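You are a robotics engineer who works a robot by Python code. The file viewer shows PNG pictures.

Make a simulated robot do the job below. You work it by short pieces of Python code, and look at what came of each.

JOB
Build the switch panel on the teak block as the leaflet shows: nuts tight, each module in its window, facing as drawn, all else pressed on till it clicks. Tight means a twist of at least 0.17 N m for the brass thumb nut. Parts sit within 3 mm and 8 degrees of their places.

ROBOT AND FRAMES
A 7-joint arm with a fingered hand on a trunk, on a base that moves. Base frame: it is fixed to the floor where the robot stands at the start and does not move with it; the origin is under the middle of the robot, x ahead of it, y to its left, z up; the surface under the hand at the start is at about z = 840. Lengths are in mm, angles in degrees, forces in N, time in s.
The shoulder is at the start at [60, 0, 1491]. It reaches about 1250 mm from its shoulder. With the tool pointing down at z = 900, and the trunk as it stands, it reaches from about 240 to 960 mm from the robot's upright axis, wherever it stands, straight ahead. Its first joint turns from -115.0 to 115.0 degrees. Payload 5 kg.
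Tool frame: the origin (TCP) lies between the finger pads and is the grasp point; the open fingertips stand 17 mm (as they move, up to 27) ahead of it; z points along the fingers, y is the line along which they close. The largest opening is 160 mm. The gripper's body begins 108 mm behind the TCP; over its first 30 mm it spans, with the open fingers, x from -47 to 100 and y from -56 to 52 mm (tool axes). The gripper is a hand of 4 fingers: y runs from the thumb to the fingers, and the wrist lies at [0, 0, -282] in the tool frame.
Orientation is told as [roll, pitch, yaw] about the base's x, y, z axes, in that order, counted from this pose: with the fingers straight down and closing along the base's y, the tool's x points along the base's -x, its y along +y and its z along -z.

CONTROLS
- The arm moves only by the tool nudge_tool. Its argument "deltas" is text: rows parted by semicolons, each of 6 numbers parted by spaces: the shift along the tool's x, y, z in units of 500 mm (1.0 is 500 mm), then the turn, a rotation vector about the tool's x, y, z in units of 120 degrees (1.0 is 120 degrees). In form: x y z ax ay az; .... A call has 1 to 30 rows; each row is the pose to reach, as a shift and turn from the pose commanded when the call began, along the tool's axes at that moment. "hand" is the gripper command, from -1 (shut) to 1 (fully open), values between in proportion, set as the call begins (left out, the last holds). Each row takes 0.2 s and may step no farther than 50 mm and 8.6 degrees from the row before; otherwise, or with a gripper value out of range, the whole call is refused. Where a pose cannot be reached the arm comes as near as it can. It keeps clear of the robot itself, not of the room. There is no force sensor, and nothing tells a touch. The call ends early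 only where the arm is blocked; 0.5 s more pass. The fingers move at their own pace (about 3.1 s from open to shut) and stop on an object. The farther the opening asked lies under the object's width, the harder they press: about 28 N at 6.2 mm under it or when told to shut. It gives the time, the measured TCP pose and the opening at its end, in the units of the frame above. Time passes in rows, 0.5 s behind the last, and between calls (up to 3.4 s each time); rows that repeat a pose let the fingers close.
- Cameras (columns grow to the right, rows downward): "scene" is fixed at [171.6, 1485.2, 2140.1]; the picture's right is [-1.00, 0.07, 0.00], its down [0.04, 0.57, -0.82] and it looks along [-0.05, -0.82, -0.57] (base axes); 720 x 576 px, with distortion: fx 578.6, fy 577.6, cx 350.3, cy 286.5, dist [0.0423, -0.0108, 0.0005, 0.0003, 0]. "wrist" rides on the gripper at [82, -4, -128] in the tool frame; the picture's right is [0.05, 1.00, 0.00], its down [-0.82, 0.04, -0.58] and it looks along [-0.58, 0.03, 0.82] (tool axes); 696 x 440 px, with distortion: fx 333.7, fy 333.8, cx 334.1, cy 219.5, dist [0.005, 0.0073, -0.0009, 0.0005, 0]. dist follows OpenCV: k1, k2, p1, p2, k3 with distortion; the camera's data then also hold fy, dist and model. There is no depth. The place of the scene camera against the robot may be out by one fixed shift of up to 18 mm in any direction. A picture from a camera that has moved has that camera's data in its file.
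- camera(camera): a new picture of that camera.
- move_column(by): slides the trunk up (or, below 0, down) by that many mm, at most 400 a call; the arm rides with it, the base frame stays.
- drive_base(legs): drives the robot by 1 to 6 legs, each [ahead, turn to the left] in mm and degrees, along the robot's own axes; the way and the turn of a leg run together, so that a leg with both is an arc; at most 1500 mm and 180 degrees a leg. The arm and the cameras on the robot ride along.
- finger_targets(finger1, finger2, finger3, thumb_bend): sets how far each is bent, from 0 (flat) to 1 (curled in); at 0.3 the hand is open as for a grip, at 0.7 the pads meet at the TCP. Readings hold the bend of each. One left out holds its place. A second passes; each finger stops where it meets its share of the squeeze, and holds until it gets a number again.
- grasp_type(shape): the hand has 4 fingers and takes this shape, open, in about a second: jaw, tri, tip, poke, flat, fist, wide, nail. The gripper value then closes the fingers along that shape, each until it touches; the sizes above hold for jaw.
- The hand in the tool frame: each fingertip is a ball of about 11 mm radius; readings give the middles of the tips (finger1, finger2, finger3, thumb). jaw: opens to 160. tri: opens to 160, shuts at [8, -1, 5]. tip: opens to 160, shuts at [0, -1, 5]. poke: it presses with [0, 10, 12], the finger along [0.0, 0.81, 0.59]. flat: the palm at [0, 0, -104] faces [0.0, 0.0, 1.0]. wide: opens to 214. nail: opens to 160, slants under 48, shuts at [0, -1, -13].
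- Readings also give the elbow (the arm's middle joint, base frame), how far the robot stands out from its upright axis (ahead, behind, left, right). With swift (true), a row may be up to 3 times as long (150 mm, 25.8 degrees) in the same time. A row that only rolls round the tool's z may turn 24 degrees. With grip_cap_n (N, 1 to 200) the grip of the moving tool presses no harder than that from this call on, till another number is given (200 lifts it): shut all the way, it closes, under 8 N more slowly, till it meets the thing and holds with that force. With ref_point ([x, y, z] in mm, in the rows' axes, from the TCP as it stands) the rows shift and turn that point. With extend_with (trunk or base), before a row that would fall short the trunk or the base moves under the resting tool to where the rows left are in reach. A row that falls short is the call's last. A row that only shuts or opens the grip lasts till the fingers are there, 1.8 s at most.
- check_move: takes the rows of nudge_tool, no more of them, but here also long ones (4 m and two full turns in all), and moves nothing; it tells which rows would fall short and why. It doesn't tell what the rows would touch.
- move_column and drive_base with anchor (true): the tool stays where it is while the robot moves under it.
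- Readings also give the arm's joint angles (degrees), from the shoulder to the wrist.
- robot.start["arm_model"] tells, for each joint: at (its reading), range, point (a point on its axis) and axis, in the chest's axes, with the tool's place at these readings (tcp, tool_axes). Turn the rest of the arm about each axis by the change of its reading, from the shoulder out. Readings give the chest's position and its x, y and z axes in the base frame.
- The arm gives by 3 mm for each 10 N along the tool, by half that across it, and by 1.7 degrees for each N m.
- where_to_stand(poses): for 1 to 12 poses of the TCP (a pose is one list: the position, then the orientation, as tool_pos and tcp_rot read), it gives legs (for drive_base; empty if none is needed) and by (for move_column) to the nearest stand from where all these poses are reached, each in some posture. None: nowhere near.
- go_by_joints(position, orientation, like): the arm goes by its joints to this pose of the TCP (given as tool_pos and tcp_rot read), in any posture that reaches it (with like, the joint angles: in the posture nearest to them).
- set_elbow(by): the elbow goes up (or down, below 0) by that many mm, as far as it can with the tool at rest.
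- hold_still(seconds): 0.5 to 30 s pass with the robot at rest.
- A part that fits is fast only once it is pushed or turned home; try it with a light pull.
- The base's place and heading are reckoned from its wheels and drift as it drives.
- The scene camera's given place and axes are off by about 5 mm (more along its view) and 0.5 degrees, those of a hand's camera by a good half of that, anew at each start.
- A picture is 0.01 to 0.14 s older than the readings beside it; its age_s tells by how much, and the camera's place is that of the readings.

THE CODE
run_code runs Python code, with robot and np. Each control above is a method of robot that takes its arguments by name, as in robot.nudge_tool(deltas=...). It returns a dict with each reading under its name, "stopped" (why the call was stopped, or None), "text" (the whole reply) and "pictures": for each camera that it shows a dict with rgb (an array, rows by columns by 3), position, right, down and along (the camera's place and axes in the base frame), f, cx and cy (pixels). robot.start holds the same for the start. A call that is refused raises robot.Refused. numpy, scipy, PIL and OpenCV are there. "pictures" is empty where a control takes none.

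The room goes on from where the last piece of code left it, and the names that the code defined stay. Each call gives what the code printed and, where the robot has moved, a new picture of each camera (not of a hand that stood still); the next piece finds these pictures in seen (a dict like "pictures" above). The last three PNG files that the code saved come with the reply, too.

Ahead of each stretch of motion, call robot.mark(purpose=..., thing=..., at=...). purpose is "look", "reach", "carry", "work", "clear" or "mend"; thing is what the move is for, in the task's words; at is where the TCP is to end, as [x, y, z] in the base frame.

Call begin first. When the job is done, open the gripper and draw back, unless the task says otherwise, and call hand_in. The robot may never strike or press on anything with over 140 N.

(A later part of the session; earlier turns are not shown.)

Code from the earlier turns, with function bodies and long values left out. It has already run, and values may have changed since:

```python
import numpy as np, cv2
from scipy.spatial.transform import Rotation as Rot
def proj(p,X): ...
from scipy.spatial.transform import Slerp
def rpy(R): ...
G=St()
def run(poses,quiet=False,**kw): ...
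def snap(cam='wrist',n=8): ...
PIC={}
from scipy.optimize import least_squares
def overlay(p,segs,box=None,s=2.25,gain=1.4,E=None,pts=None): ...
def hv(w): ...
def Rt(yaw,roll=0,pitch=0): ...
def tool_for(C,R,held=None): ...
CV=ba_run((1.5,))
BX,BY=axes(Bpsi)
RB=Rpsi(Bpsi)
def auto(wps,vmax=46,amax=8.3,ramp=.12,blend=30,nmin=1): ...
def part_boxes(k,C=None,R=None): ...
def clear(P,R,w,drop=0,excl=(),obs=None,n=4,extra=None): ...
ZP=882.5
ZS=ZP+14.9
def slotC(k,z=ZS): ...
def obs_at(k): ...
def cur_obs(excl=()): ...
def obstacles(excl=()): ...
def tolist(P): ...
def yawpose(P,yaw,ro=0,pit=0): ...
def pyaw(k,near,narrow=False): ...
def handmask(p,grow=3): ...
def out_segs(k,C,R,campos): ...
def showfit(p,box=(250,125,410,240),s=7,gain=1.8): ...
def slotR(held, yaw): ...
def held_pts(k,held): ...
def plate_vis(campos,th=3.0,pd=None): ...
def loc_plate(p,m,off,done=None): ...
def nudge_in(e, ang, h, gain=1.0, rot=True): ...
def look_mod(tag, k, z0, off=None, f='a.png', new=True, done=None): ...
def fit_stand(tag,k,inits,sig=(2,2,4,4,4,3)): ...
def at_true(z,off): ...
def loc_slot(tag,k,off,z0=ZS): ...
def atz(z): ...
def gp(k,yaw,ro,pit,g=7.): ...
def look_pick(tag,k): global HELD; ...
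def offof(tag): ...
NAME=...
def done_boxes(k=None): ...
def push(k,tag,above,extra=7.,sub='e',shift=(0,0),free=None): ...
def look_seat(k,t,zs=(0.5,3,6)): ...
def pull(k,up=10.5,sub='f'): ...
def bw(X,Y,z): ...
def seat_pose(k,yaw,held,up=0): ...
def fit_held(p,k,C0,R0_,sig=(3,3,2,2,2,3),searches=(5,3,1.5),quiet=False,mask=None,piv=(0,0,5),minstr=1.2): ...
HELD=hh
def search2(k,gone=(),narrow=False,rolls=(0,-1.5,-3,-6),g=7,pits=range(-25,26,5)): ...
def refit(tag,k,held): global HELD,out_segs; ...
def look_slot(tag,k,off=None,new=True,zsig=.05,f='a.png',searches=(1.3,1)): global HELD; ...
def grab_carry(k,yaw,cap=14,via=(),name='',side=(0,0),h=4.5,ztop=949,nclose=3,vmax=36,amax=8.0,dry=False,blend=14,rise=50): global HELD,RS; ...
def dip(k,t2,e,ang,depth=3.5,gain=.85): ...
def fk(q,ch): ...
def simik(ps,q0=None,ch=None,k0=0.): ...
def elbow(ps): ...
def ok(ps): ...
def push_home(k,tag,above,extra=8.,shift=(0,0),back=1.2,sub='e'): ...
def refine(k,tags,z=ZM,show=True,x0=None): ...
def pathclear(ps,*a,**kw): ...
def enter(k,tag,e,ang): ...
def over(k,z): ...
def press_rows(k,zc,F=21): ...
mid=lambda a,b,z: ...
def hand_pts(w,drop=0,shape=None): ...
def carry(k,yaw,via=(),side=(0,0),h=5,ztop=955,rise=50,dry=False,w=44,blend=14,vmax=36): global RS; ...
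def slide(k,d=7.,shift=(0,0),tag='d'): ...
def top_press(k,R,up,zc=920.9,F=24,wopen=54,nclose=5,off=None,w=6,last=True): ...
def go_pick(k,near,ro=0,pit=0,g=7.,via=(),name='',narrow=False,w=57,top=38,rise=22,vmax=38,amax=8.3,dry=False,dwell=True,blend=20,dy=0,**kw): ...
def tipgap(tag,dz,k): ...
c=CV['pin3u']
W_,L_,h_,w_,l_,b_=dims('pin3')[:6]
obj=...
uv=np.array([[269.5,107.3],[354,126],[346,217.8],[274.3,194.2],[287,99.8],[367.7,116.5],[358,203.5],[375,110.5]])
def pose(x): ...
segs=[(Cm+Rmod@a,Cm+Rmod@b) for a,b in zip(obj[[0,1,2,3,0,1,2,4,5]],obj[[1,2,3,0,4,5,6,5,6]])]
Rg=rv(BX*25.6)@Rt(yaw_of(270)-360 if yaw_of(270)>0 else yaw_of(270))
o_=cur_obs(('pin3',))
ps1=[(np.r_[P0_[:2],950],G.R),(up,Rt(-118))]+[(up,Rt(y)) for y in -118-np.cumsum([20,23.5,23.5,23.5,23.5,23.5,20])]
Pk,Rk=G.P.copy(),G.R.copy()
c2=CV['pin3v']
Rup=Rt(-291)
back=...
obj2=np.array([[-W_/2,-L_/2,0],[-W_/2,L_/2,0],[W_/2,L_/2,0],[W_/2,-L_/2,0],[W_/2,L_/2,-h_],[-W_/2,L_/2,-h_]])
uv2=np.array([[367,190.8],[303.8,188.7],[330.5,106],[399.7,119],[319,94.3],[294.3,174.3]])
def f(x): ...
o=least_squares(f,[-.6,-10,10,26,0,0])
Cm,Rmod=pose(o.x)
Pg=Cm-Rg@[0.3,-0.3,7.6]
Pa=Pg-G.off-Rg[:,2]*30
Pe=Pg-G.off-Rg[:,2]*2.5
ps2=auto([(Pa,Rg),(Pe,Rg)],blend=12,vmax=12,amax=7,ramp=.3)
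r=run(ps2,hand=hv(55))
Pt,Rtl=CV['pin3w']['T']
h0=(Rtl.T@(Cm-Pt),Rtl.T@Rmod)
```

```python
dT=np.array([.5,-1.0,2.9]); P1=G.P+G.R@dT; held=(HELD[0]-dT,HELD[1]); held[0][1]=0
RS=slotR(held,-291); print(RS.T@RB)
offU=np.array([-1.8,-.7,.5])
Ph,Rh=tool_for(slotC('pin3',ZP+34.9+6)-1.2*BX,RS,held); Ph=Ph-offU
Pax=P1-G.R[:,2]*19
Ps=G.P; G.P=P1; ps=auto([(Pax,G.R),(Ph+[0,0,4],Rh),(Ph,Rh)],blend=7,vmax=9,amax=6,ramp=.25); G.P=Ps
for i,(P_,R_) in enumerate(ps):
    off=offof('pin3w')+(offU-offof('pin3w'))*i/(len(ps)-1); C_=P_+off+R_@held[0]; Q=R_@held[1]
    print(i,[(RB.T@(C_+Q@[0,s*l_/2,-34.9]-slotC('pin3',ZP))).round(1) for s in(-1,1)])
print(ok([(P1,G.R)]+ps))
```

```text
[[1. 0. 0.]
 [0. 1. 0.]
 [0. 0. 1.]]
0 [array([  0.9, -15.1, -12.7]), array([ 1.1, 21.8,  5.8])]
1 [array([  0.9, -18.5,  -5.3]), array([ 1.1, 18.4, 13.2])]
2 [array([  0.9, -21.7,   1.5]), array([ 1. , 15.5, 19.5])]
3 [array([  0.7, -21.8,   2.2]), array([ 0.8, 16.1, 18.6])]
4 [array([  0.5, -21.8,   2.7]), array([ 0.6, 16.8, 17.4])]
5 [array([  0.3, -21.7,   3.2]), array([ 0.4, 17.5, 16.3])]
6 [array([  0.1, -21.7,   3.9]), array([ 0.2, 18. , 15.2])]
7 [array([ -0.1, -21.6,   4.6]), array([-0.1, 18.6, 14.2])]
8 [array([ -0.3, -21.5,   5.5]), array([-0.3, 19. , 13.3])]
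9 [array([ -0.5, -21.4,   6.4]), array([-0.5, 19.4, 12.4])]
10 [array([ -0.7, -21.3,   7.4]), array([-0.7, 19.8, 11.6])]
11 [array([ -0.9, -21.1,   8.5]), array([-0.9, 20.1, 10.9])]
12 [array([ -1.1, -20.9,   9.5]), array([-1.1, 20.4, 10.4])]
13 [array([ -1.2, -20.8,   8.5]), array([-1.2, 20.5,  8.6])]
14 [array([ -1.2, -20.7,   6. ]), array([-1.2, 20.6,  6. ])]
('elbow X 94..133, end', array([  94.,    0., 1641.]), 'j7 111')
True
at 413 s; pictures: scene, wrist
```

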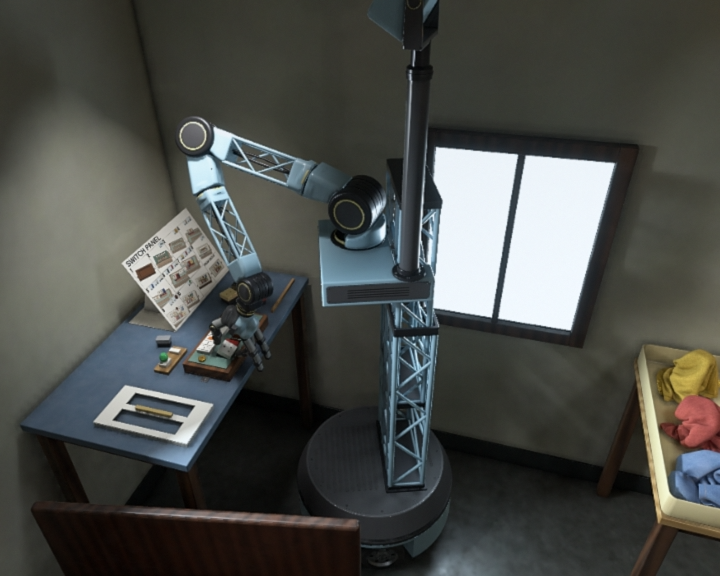

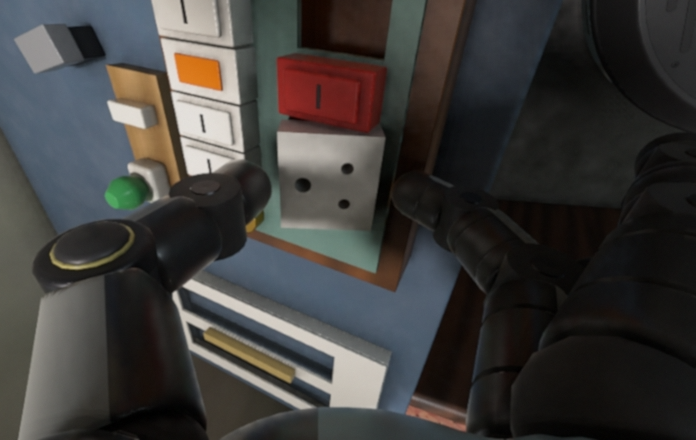

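```python
run([(P1,G.R)]*3,hand=-1,grip_cap_n=14,quiet=True); HELD=held
robot.mark(purpose='mend',thing=NAME['pin3'],at=tolist(Ph))
r=run([ps[i] for i in(0,1,2,3,5,7,9,11,13,14)]); G.yaw=-291; G.off=offU; print(r['fingertips'],r['joint angles'])
PIC['pin3b']=snap('wrist',16); refit('pin3b','pin3',held)
c,e,ang=look_slot('pin3b','pin3',new=False)
```

```text
t=416.3 pos [496.2, 20.6, 929.0] rot [1.1, -0.5, 69.2] w 41.0 err [-0.9  0.2 -0.8] aerr [ 0.2 -0.   0. ] stopped None
[[30.2, 96.0, 4.9], [0.8, 31.0, 6.6], [-30.0, 95.1, 5.1], [0.2, -32.8, 4.6]] [22.0, 55.5, 25.8, 131.1, 82.4, -20.6, 112.4]
in grip [0.58 0.78 7.16] expected [0.5  0.   6.91] turned [ 1.86 -1.25  0.19] sd [0.05 0.03 0.1  0.2  0.18 0.08]
pin3b held [0.6  0.78 7.17] (0.12) | bottom vs window [-2.1   0.87  5.76] tilt [ 1.8   1.5  -0.22] | true-cmd [-1.25 -0.84  0.48] med 0.11 n 176
at 416 s; pictures: scene, wrist, b.png, a.png
```

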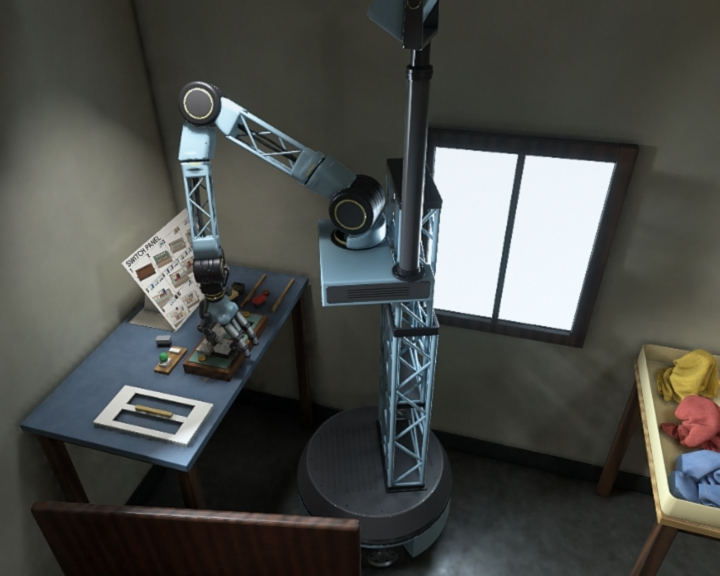

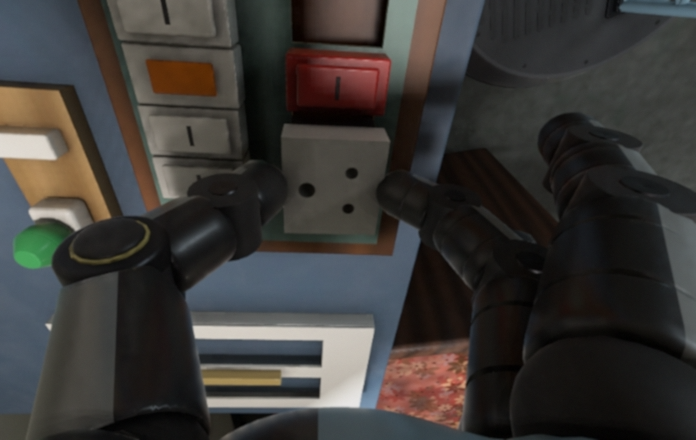

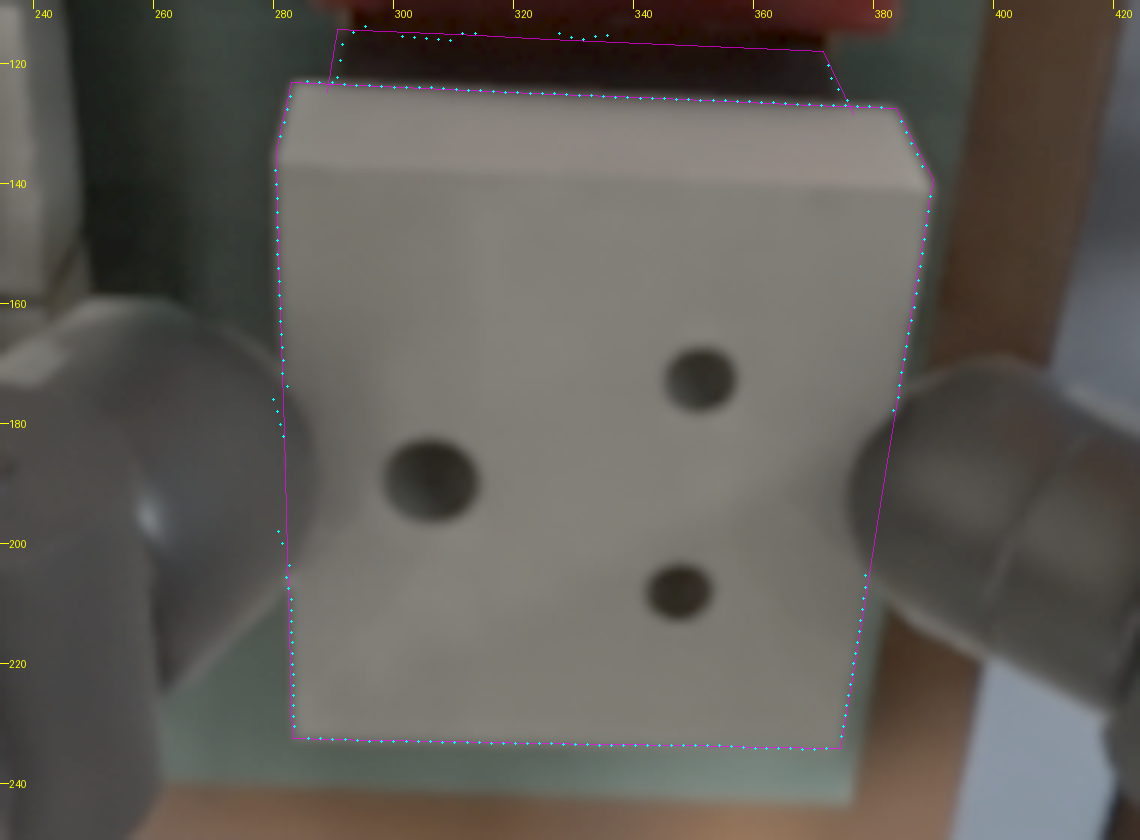

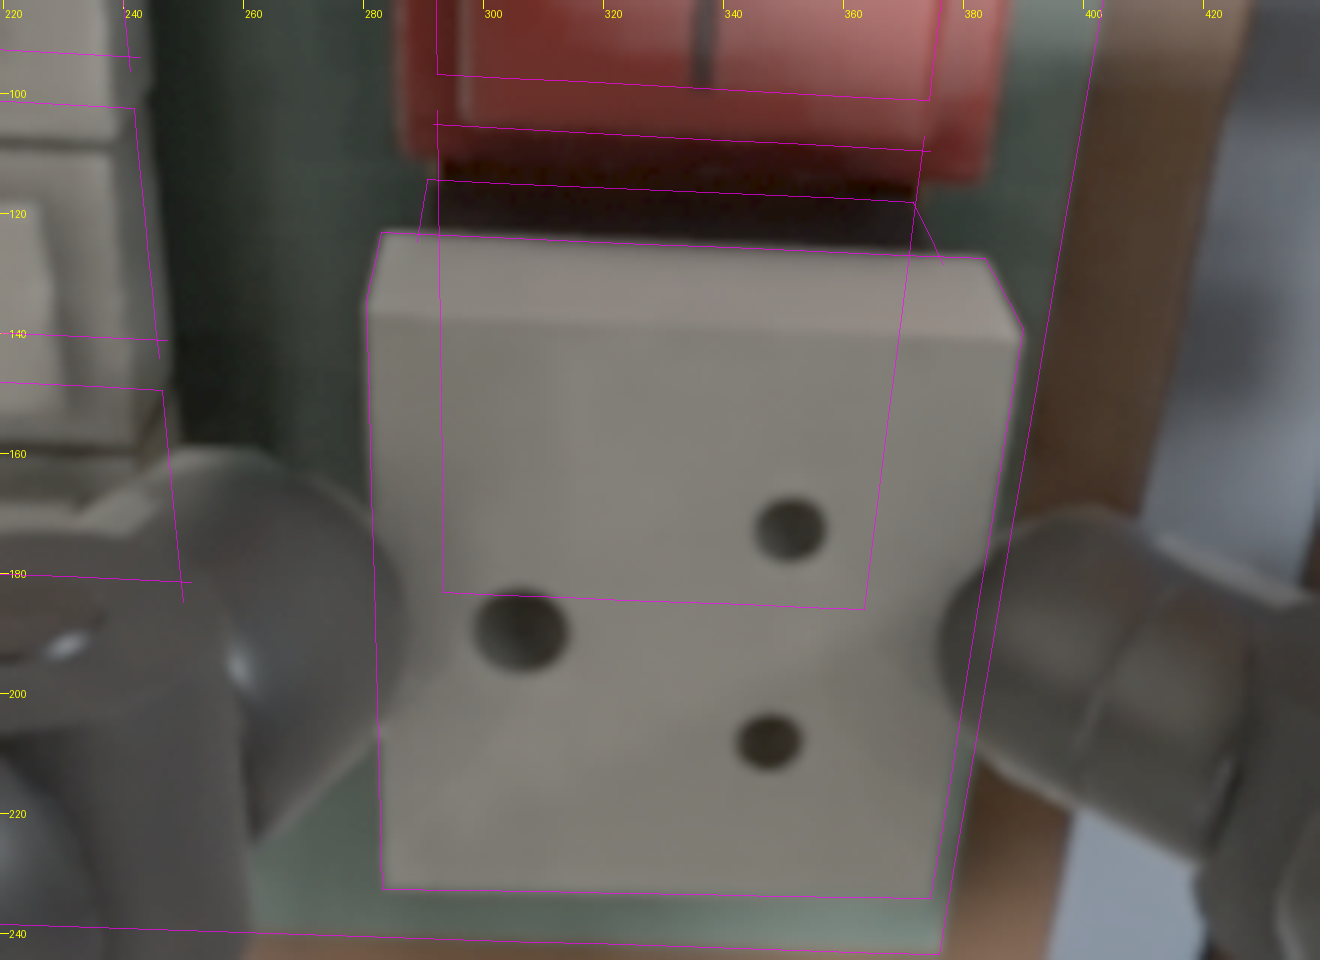

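```python
x=enter('pin3','pin3b',e,ang*[1.4,1,1])
```

```text
pin3c held [0.54 0.79 7.17] (0.11) | bottom vs window [ 0.03 -0.11  1.91] tilt [-0.07  0.45  0.31] | true-cmd [-1.43 -1.21  0.58] med 0.10 n 177
pin3d true [495.55  18.12 920.98] true-cmd [-1.69 -1.14  0.55] med 0.11
bottom if unshifted [ 0.05 -0.27 -3.54]
pin3d pin3 offset [ 0.17 -0.19] above seat 16.38 tilt [0.08 0.08 0.09] sd [0.05 0.03 0.12 0.23 0.26 0.08]
give [ 0.03 -0.28 -0.04]
at 418 s; pictures: scene, wrist, a.png
```

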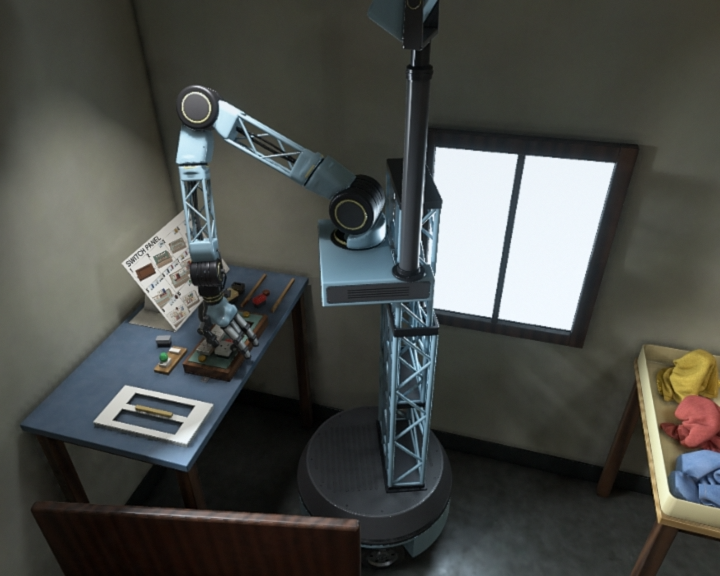

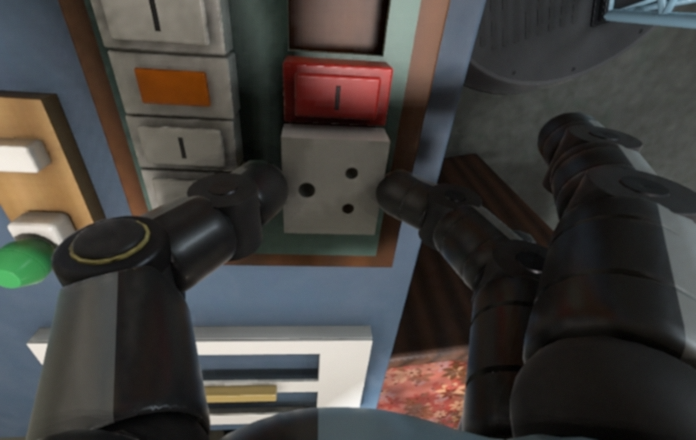

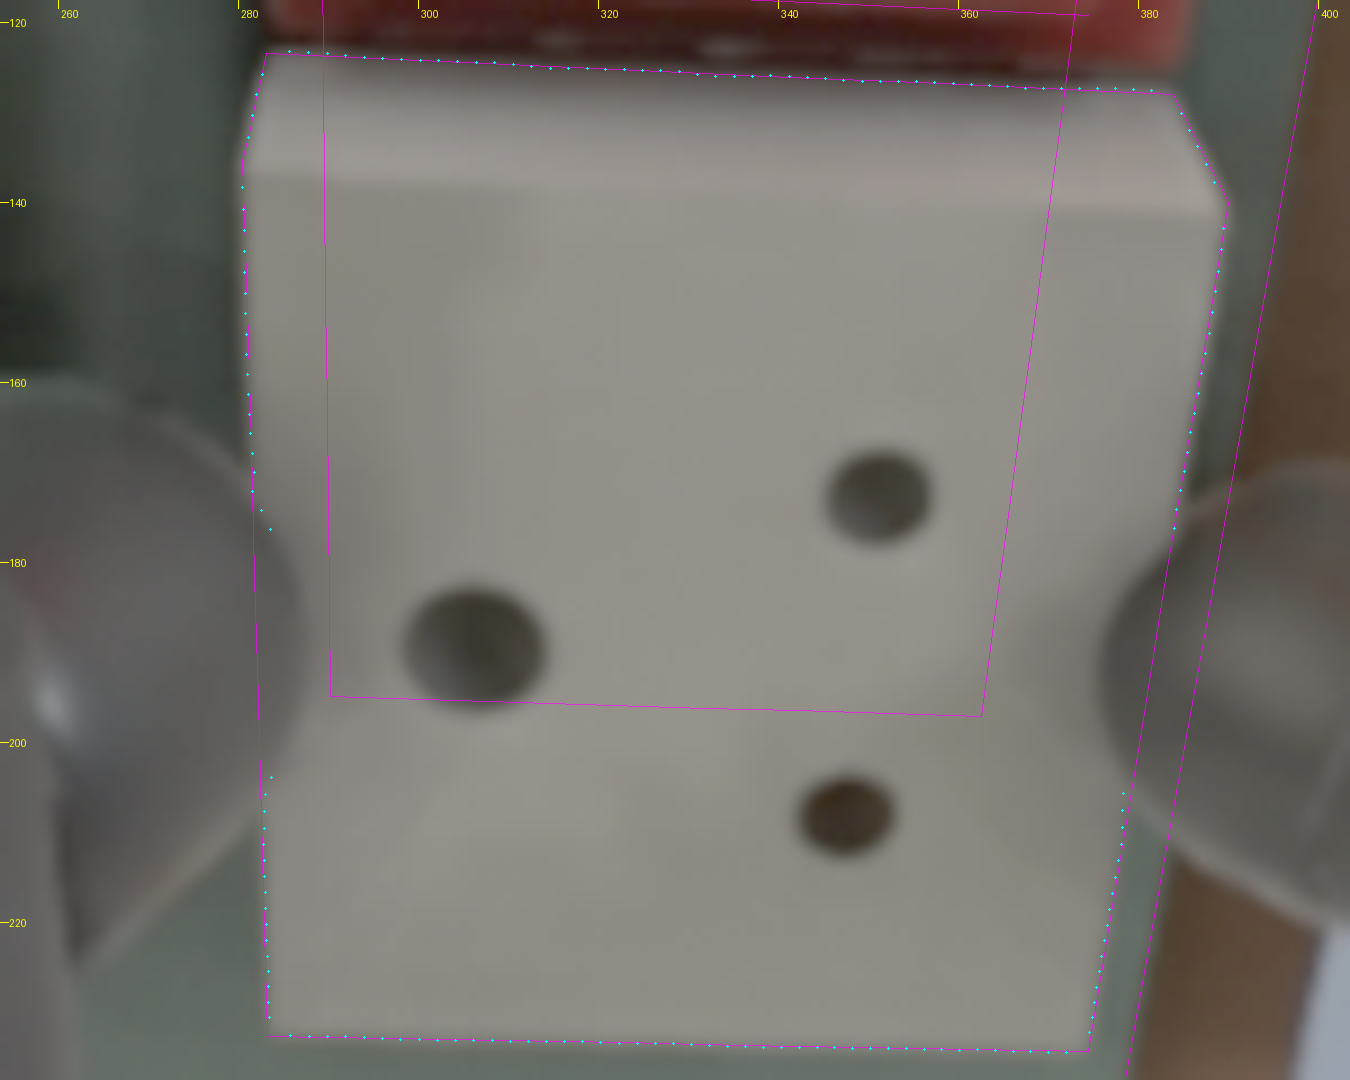

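```python
Pt,Rtl=CV['pin3d']['T']
for dz in(6,8,10,12): print(dz,clear(Pt-[0,0,dz],Rtl,38,18,excl=('pin3',),n=2),clear(Pt-[0,0,dz],Rtl,48,0,excl=('pin3',),n=2),tipgap('pin3d',dz,'pin3')[3])
def slide(k,d=7.,shift=(0,0),tag='d',zs=(5,7,9,11,13),sub='e'):
    robot.mark(purpose='work',thing=NAME[k],at=tolist(G.P-[0,0,d])); Ps=G.P+shift[0]*BX+shift[1]*BY
    if tag: G.free=offof(k+tag)[2]
    r=run([(Ps-[0,0,z*d],G.R) for z in(.4,.8,1)]); print(r['fingertips'])
    return look_seat(k,k+sub,zs=zs)
slide('pin3',10.5,shift=(-.3,0))
```

```text
6 [(3.1, 'w1', 'th'), (3.2, 'w2', 'th')] [(-0.1, 'w1', 'th'), (-0.0, 'w2', 'th')] (np.float64(3.2), 'w1')
8 [(1.8, 'w1', 'th'), (1.8, 'w2', 'th')] [(-1.8, 'w1', 'th'), (-1.7, 'w2', 'th')] (np.float64(1.9), 'w1')
10 [(0.6, 'w1', 'th'), (0.6, 'w2', 'th')] [(-3.4, 'w1', 'th'), (-3.3, 'w2', 'th')] (np.float64(0.7), 'w1')
12 [(-0.4, 'w1', 'th'), (-0.4, 'w2', 'th')] [(-4.8, 'w1', 'th'), (-4.7, 'w2', 'th')] (np.float64(-0.3), 'w1')
t=418.8 pos [495.9, 19.3, 909.6] rot [2.6, 0.6, 69.5] w 40.7 err [-1.5 -0.2 -0.3] aerr [-0.   0.1  0.1] stopped None
[[30.2, 96.0, 4.9], [0.8, 31.0, 6.6], [-30.0, 95.1, 5.1], [0.2, -32.8, 4.6]]
pin3e true [495.59  18.15 910.89] true-cmd [-1.77 -1.38  0.96] med 0.07
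force about 1 N
pin3e pin3 offset [-0.29 -0.18] above seat 6.21 tilt [-0.23 -1.44  0.13] sd [0.14 0.03 0.13 0.24 0.36 0.08]
at 419 s; pictures: scene, wrist, a.png
```

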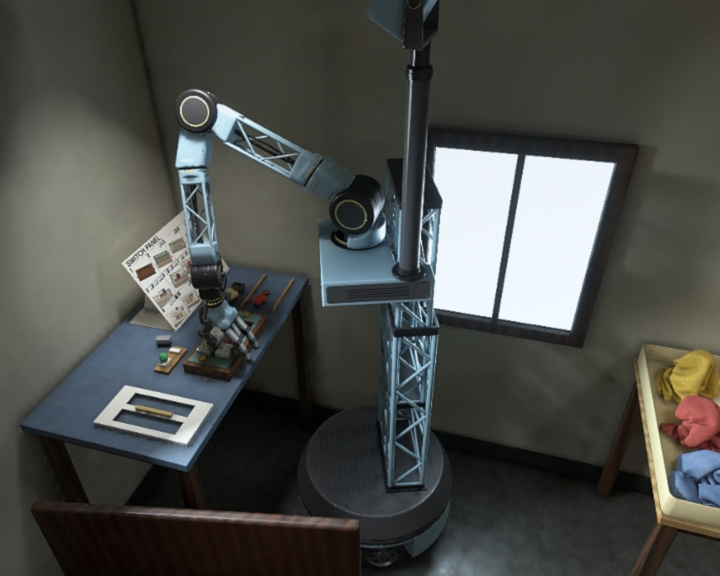

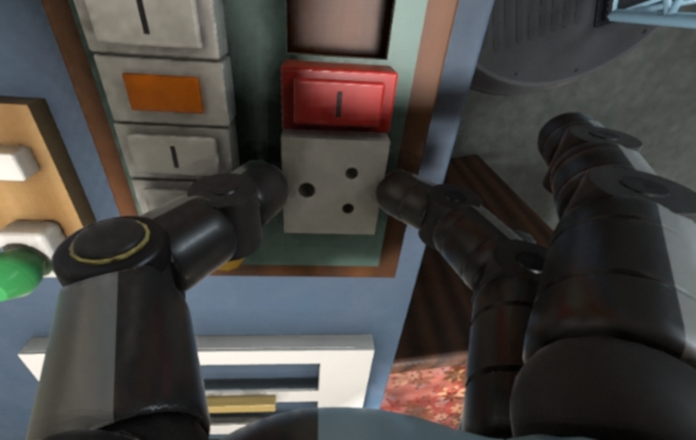

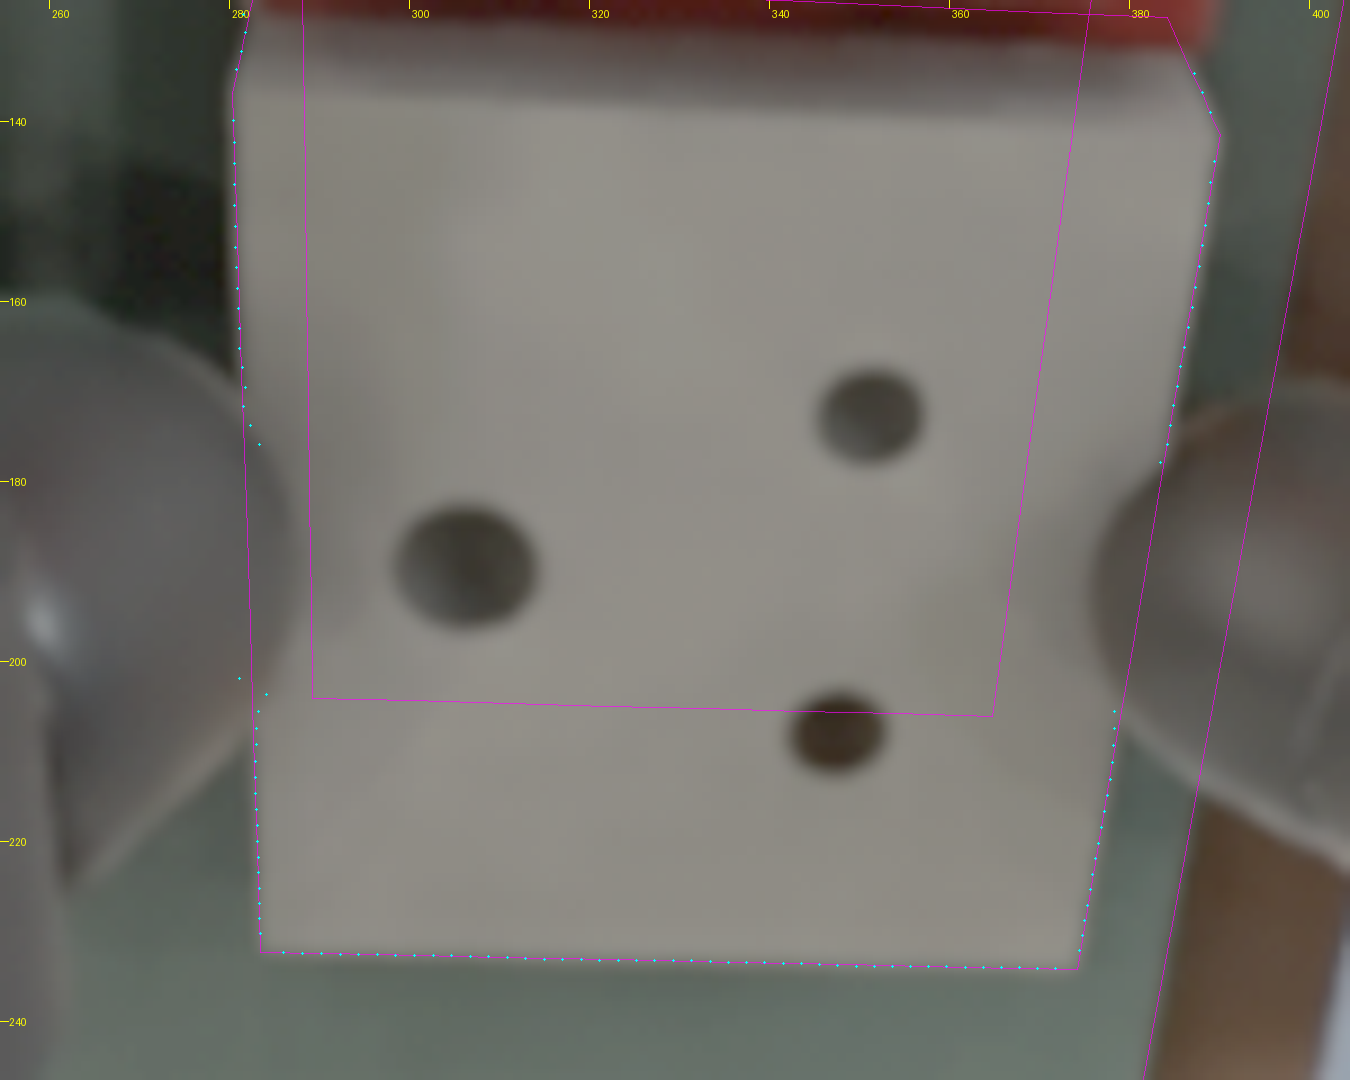

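```python
slide('pin3',3.6,shift=(0.1,-.4),tag=None,zs=(1,3,5),sub='f')
```

```text
t=419.5 pos [496.4, 19.3, 907.2] rot [2.4, 0.6, 69.3] w 40.7 err [-0.5 -0.3  0.9] aerr [-0.1 -0.1 -0.1] stopped None
[[30.2, 96.0, 4.9], [0.8, 31.0, 6.6], [-30.0, 95.1, 5.1], [0.2, -32.8, 4.6]]
pin3f true [495.49  18.23 908.22] true-cmd [-1.45 -1.35  1.88] med 0.10
force about 4 N
pin3f pin3 offset [-0.34 -0.28] above seat 3.54 tilt [-0.08 -1.54  0.1 ] sd [0.15 0.03 0.13 0.24 0.37 0.08]
at 420 s; pictures: scene, wrist, a.png
```

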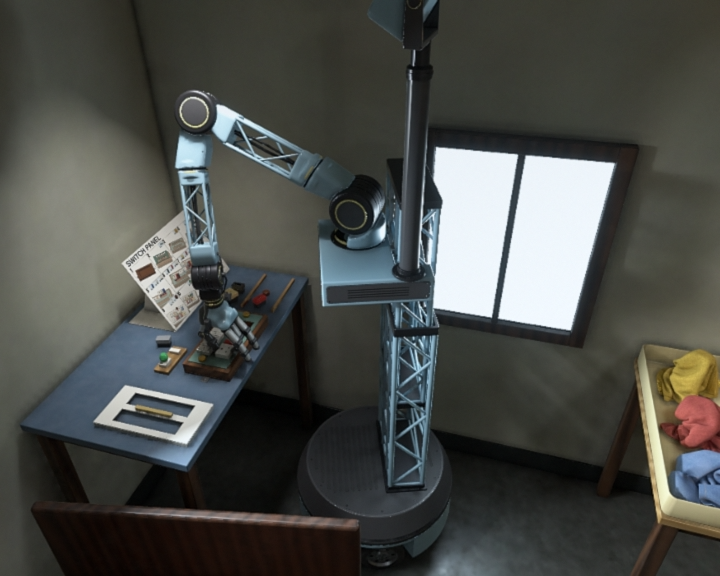

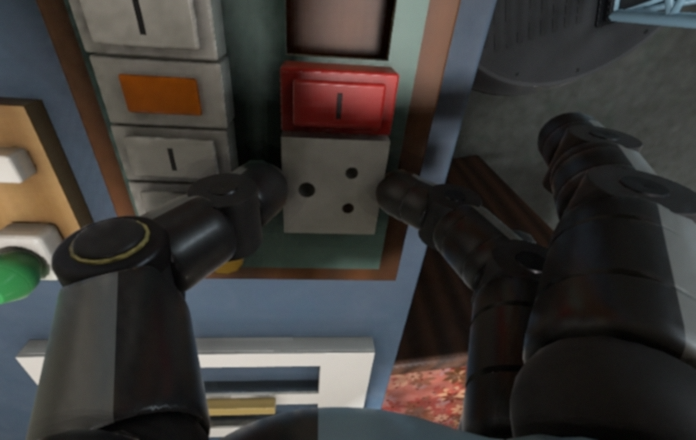

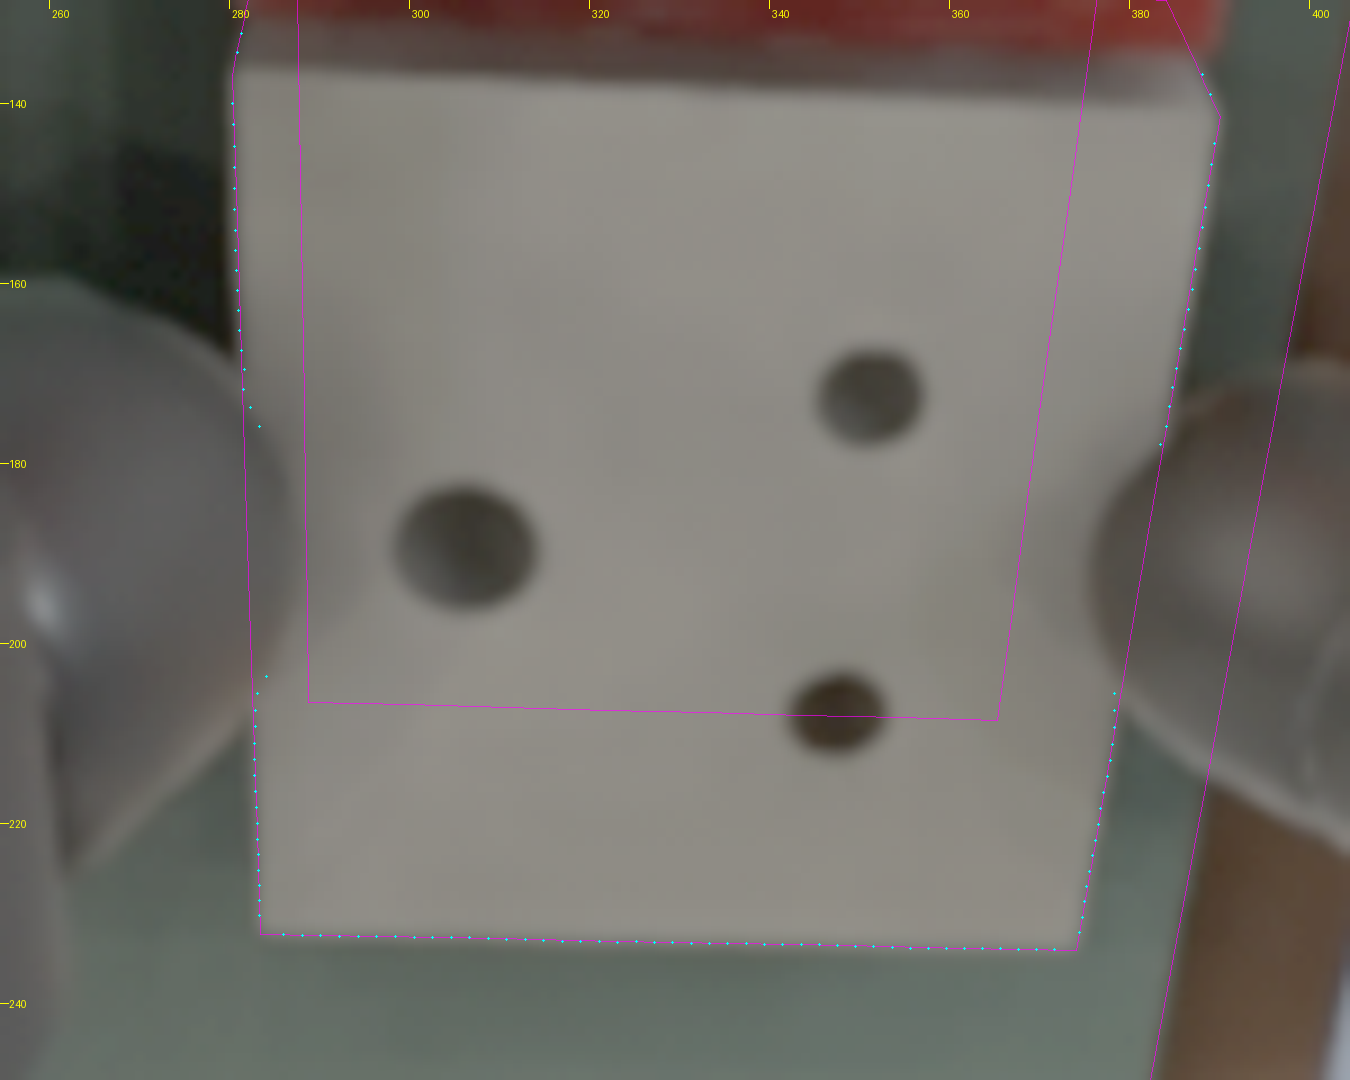

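```python
slide('pin3',9.0,tag=None,zs=(0,1,3),sub='g')
```

```text
t=420.3 pos [495.4, 18.8, 905.2] rot [2.0, 0.6, 69.6] w 41.8 err [-1.5 -0.8  7.9] aerr [-0.2 -0.5  0.2] stopped None
[[30.2, 96.0, 4.9], [0.8, 31.0, 6.6], [-30.0, 95.1, 5.1], [-0.2, -31.8, 3.5]]
pin3g true [495.59  17.34 905.58] true-cmd [-1.35 -2.25  8.25] med 0.09
force about 26 N
pin3g pin3 offset [0.38 0.08] above seat 2.08 tilt [-0.28 -0.62  0.12] sd [0.16 0.03 0.14 0.25 0.38 0.08]
at 420 s; pictures: scene, wrist, a.png
```

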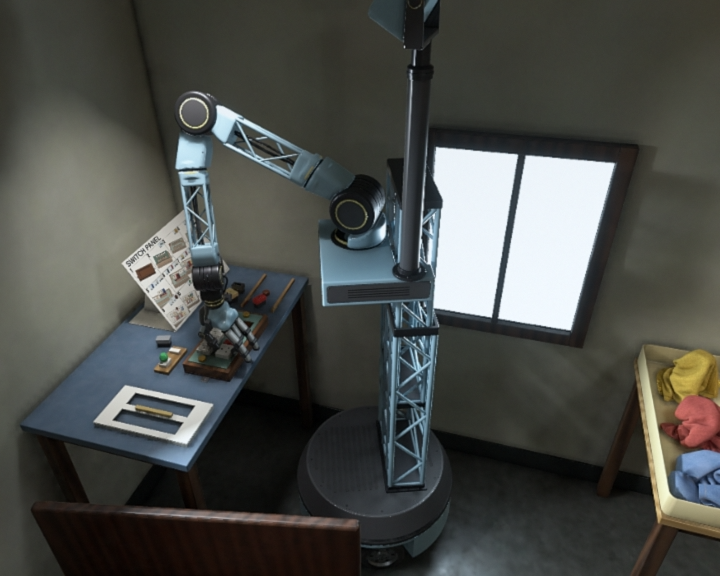

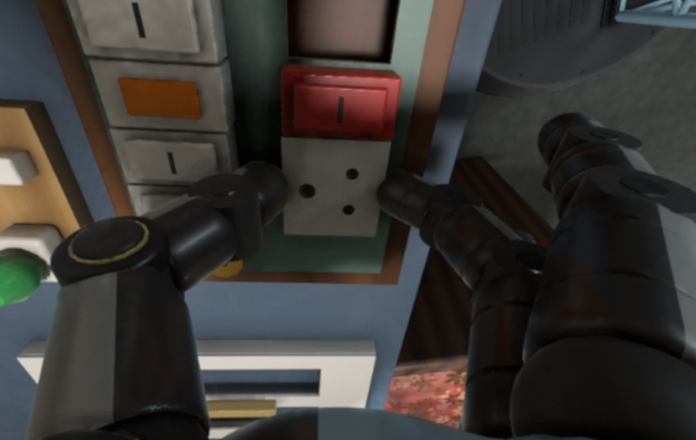

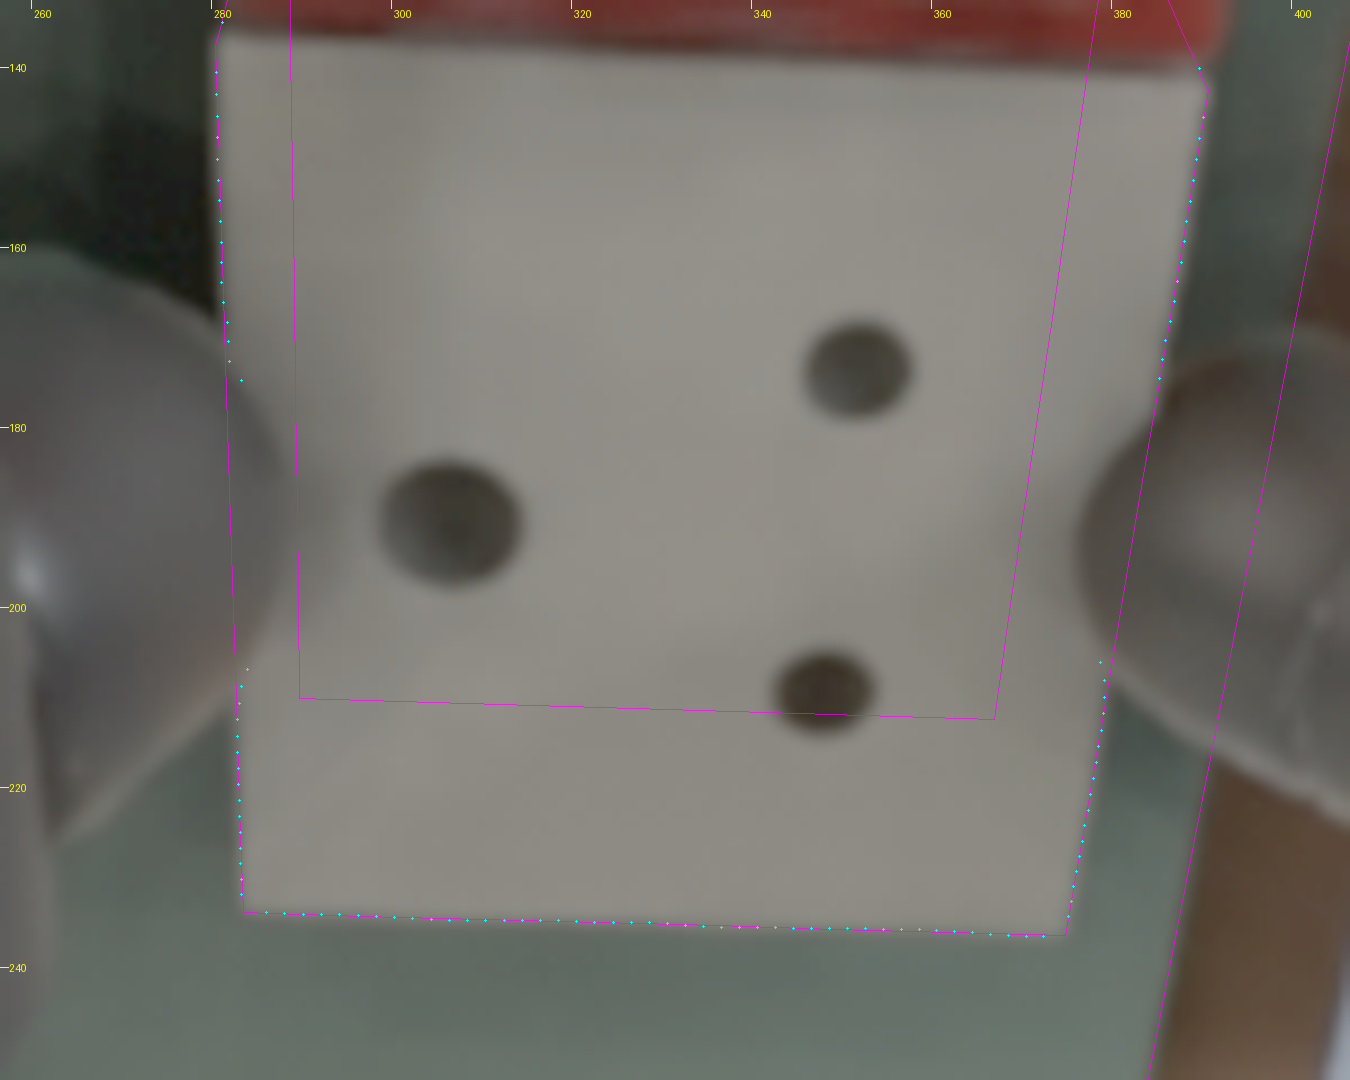

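```python
robot.mark(purpose='work',thing=NAME['pin3'],at=tolist(np.r_[G.P[:2],907]))
G.free=-.3
run([(np.r_[G.P[:2],z],G.R) for z in(903,907,908.6)]); look_seat('pin3','pin3h',zs=(0,1,3,5))
```

```text
t=421.1 pos [494.8, 18.4, 907.5] rot [2.6, 0.6, 69.3] w 41.3 err [-2.1 -1.2 -1.1] aerr [-0.   0.1 -0.1] stopped None
pin3h true [495.38  17.52 907.33] true-cmd [-1.57 -2.07 -1.27] med 0.09
force about -3 N
pin3h pin3 offset [0.43 0.09] above seat 2.21 tilt [ 0.04 -0.62  0.07] sd [0.17 0.03 0.14 0.25 0.39 0.09]
at 421 s; pictures: scene, wrist, a.png
```

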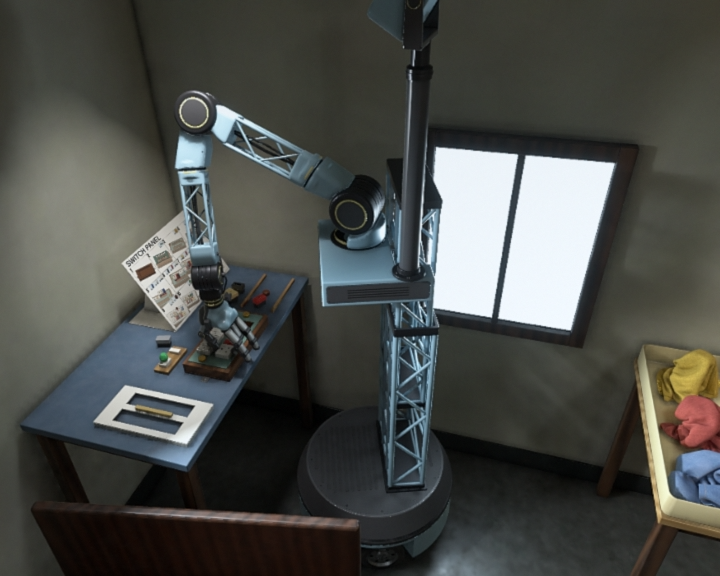

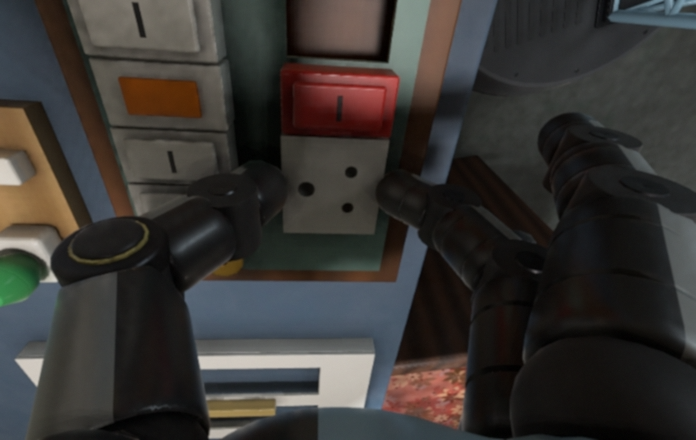

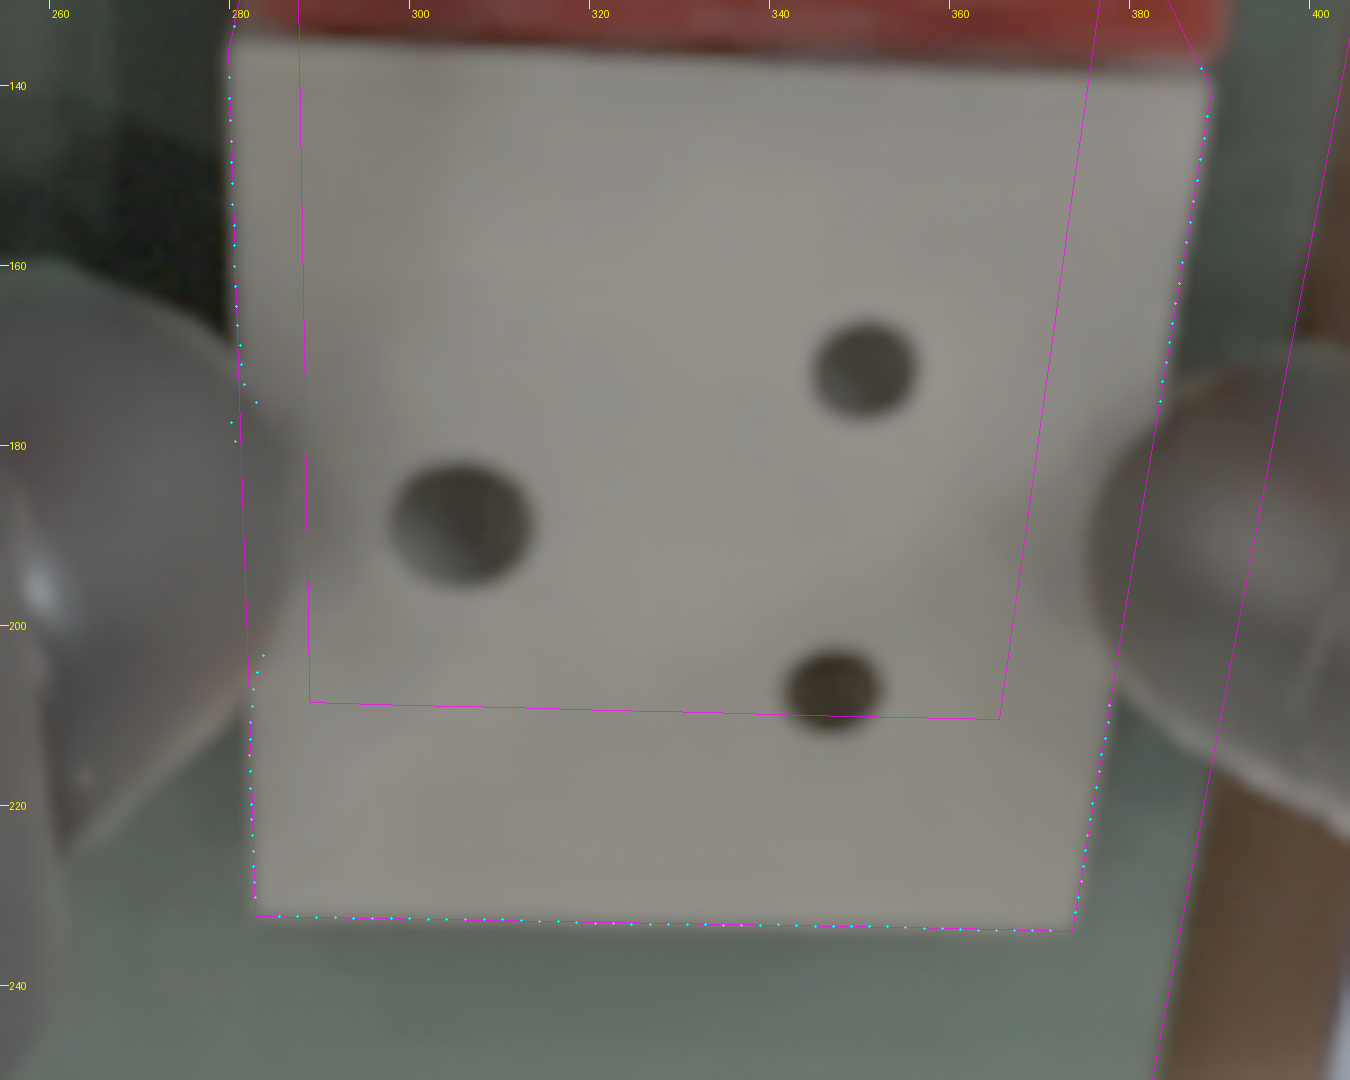

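```python
def release(k,z0,wopen=50,side=-1.2,zs=(0,2,4,7,10)):
    Pr=np.r_[(G.P+side*BY)[:2],z0-G.off[2]]; Ps=G.P+side*BY
    robot.mark(purpose='clear',thing=NAME[k],at=tolist(Pr))
    r=run([(Ps,G.R),(Ps+[0,0,1.5],G.R),(Ps*.5+Pr*.5,G.R),(Pr,G.R)],hand=hv(wopen),quiet=True)
    t=k+'r'; PIC[t]=snap('wrist',16); loc_slot(t,k,np.array(r['tool_pos'])-G.P+[-.5,-.3,.5])
    return fit_stand(t,k,[[0,0,ZS+z,0,0,0] for z in zs],sig=(.6,1,4,2,1,1))
G.P=G.P.copy(); x=release('pin3',925)
```

```text
pin3r true [493.42  19.2  925.89] true-cmd [-2.41 -0.82  1.39] med 0.12
pin3r pin3 offset [0.28 0.08] above seat 2.15 tilt [-0.39 -0.61  0.11] sd [0.17 0.03 0.15 0.31 0.48 0.09]
at 422 s; pictures: scene, wrist, a.png
```

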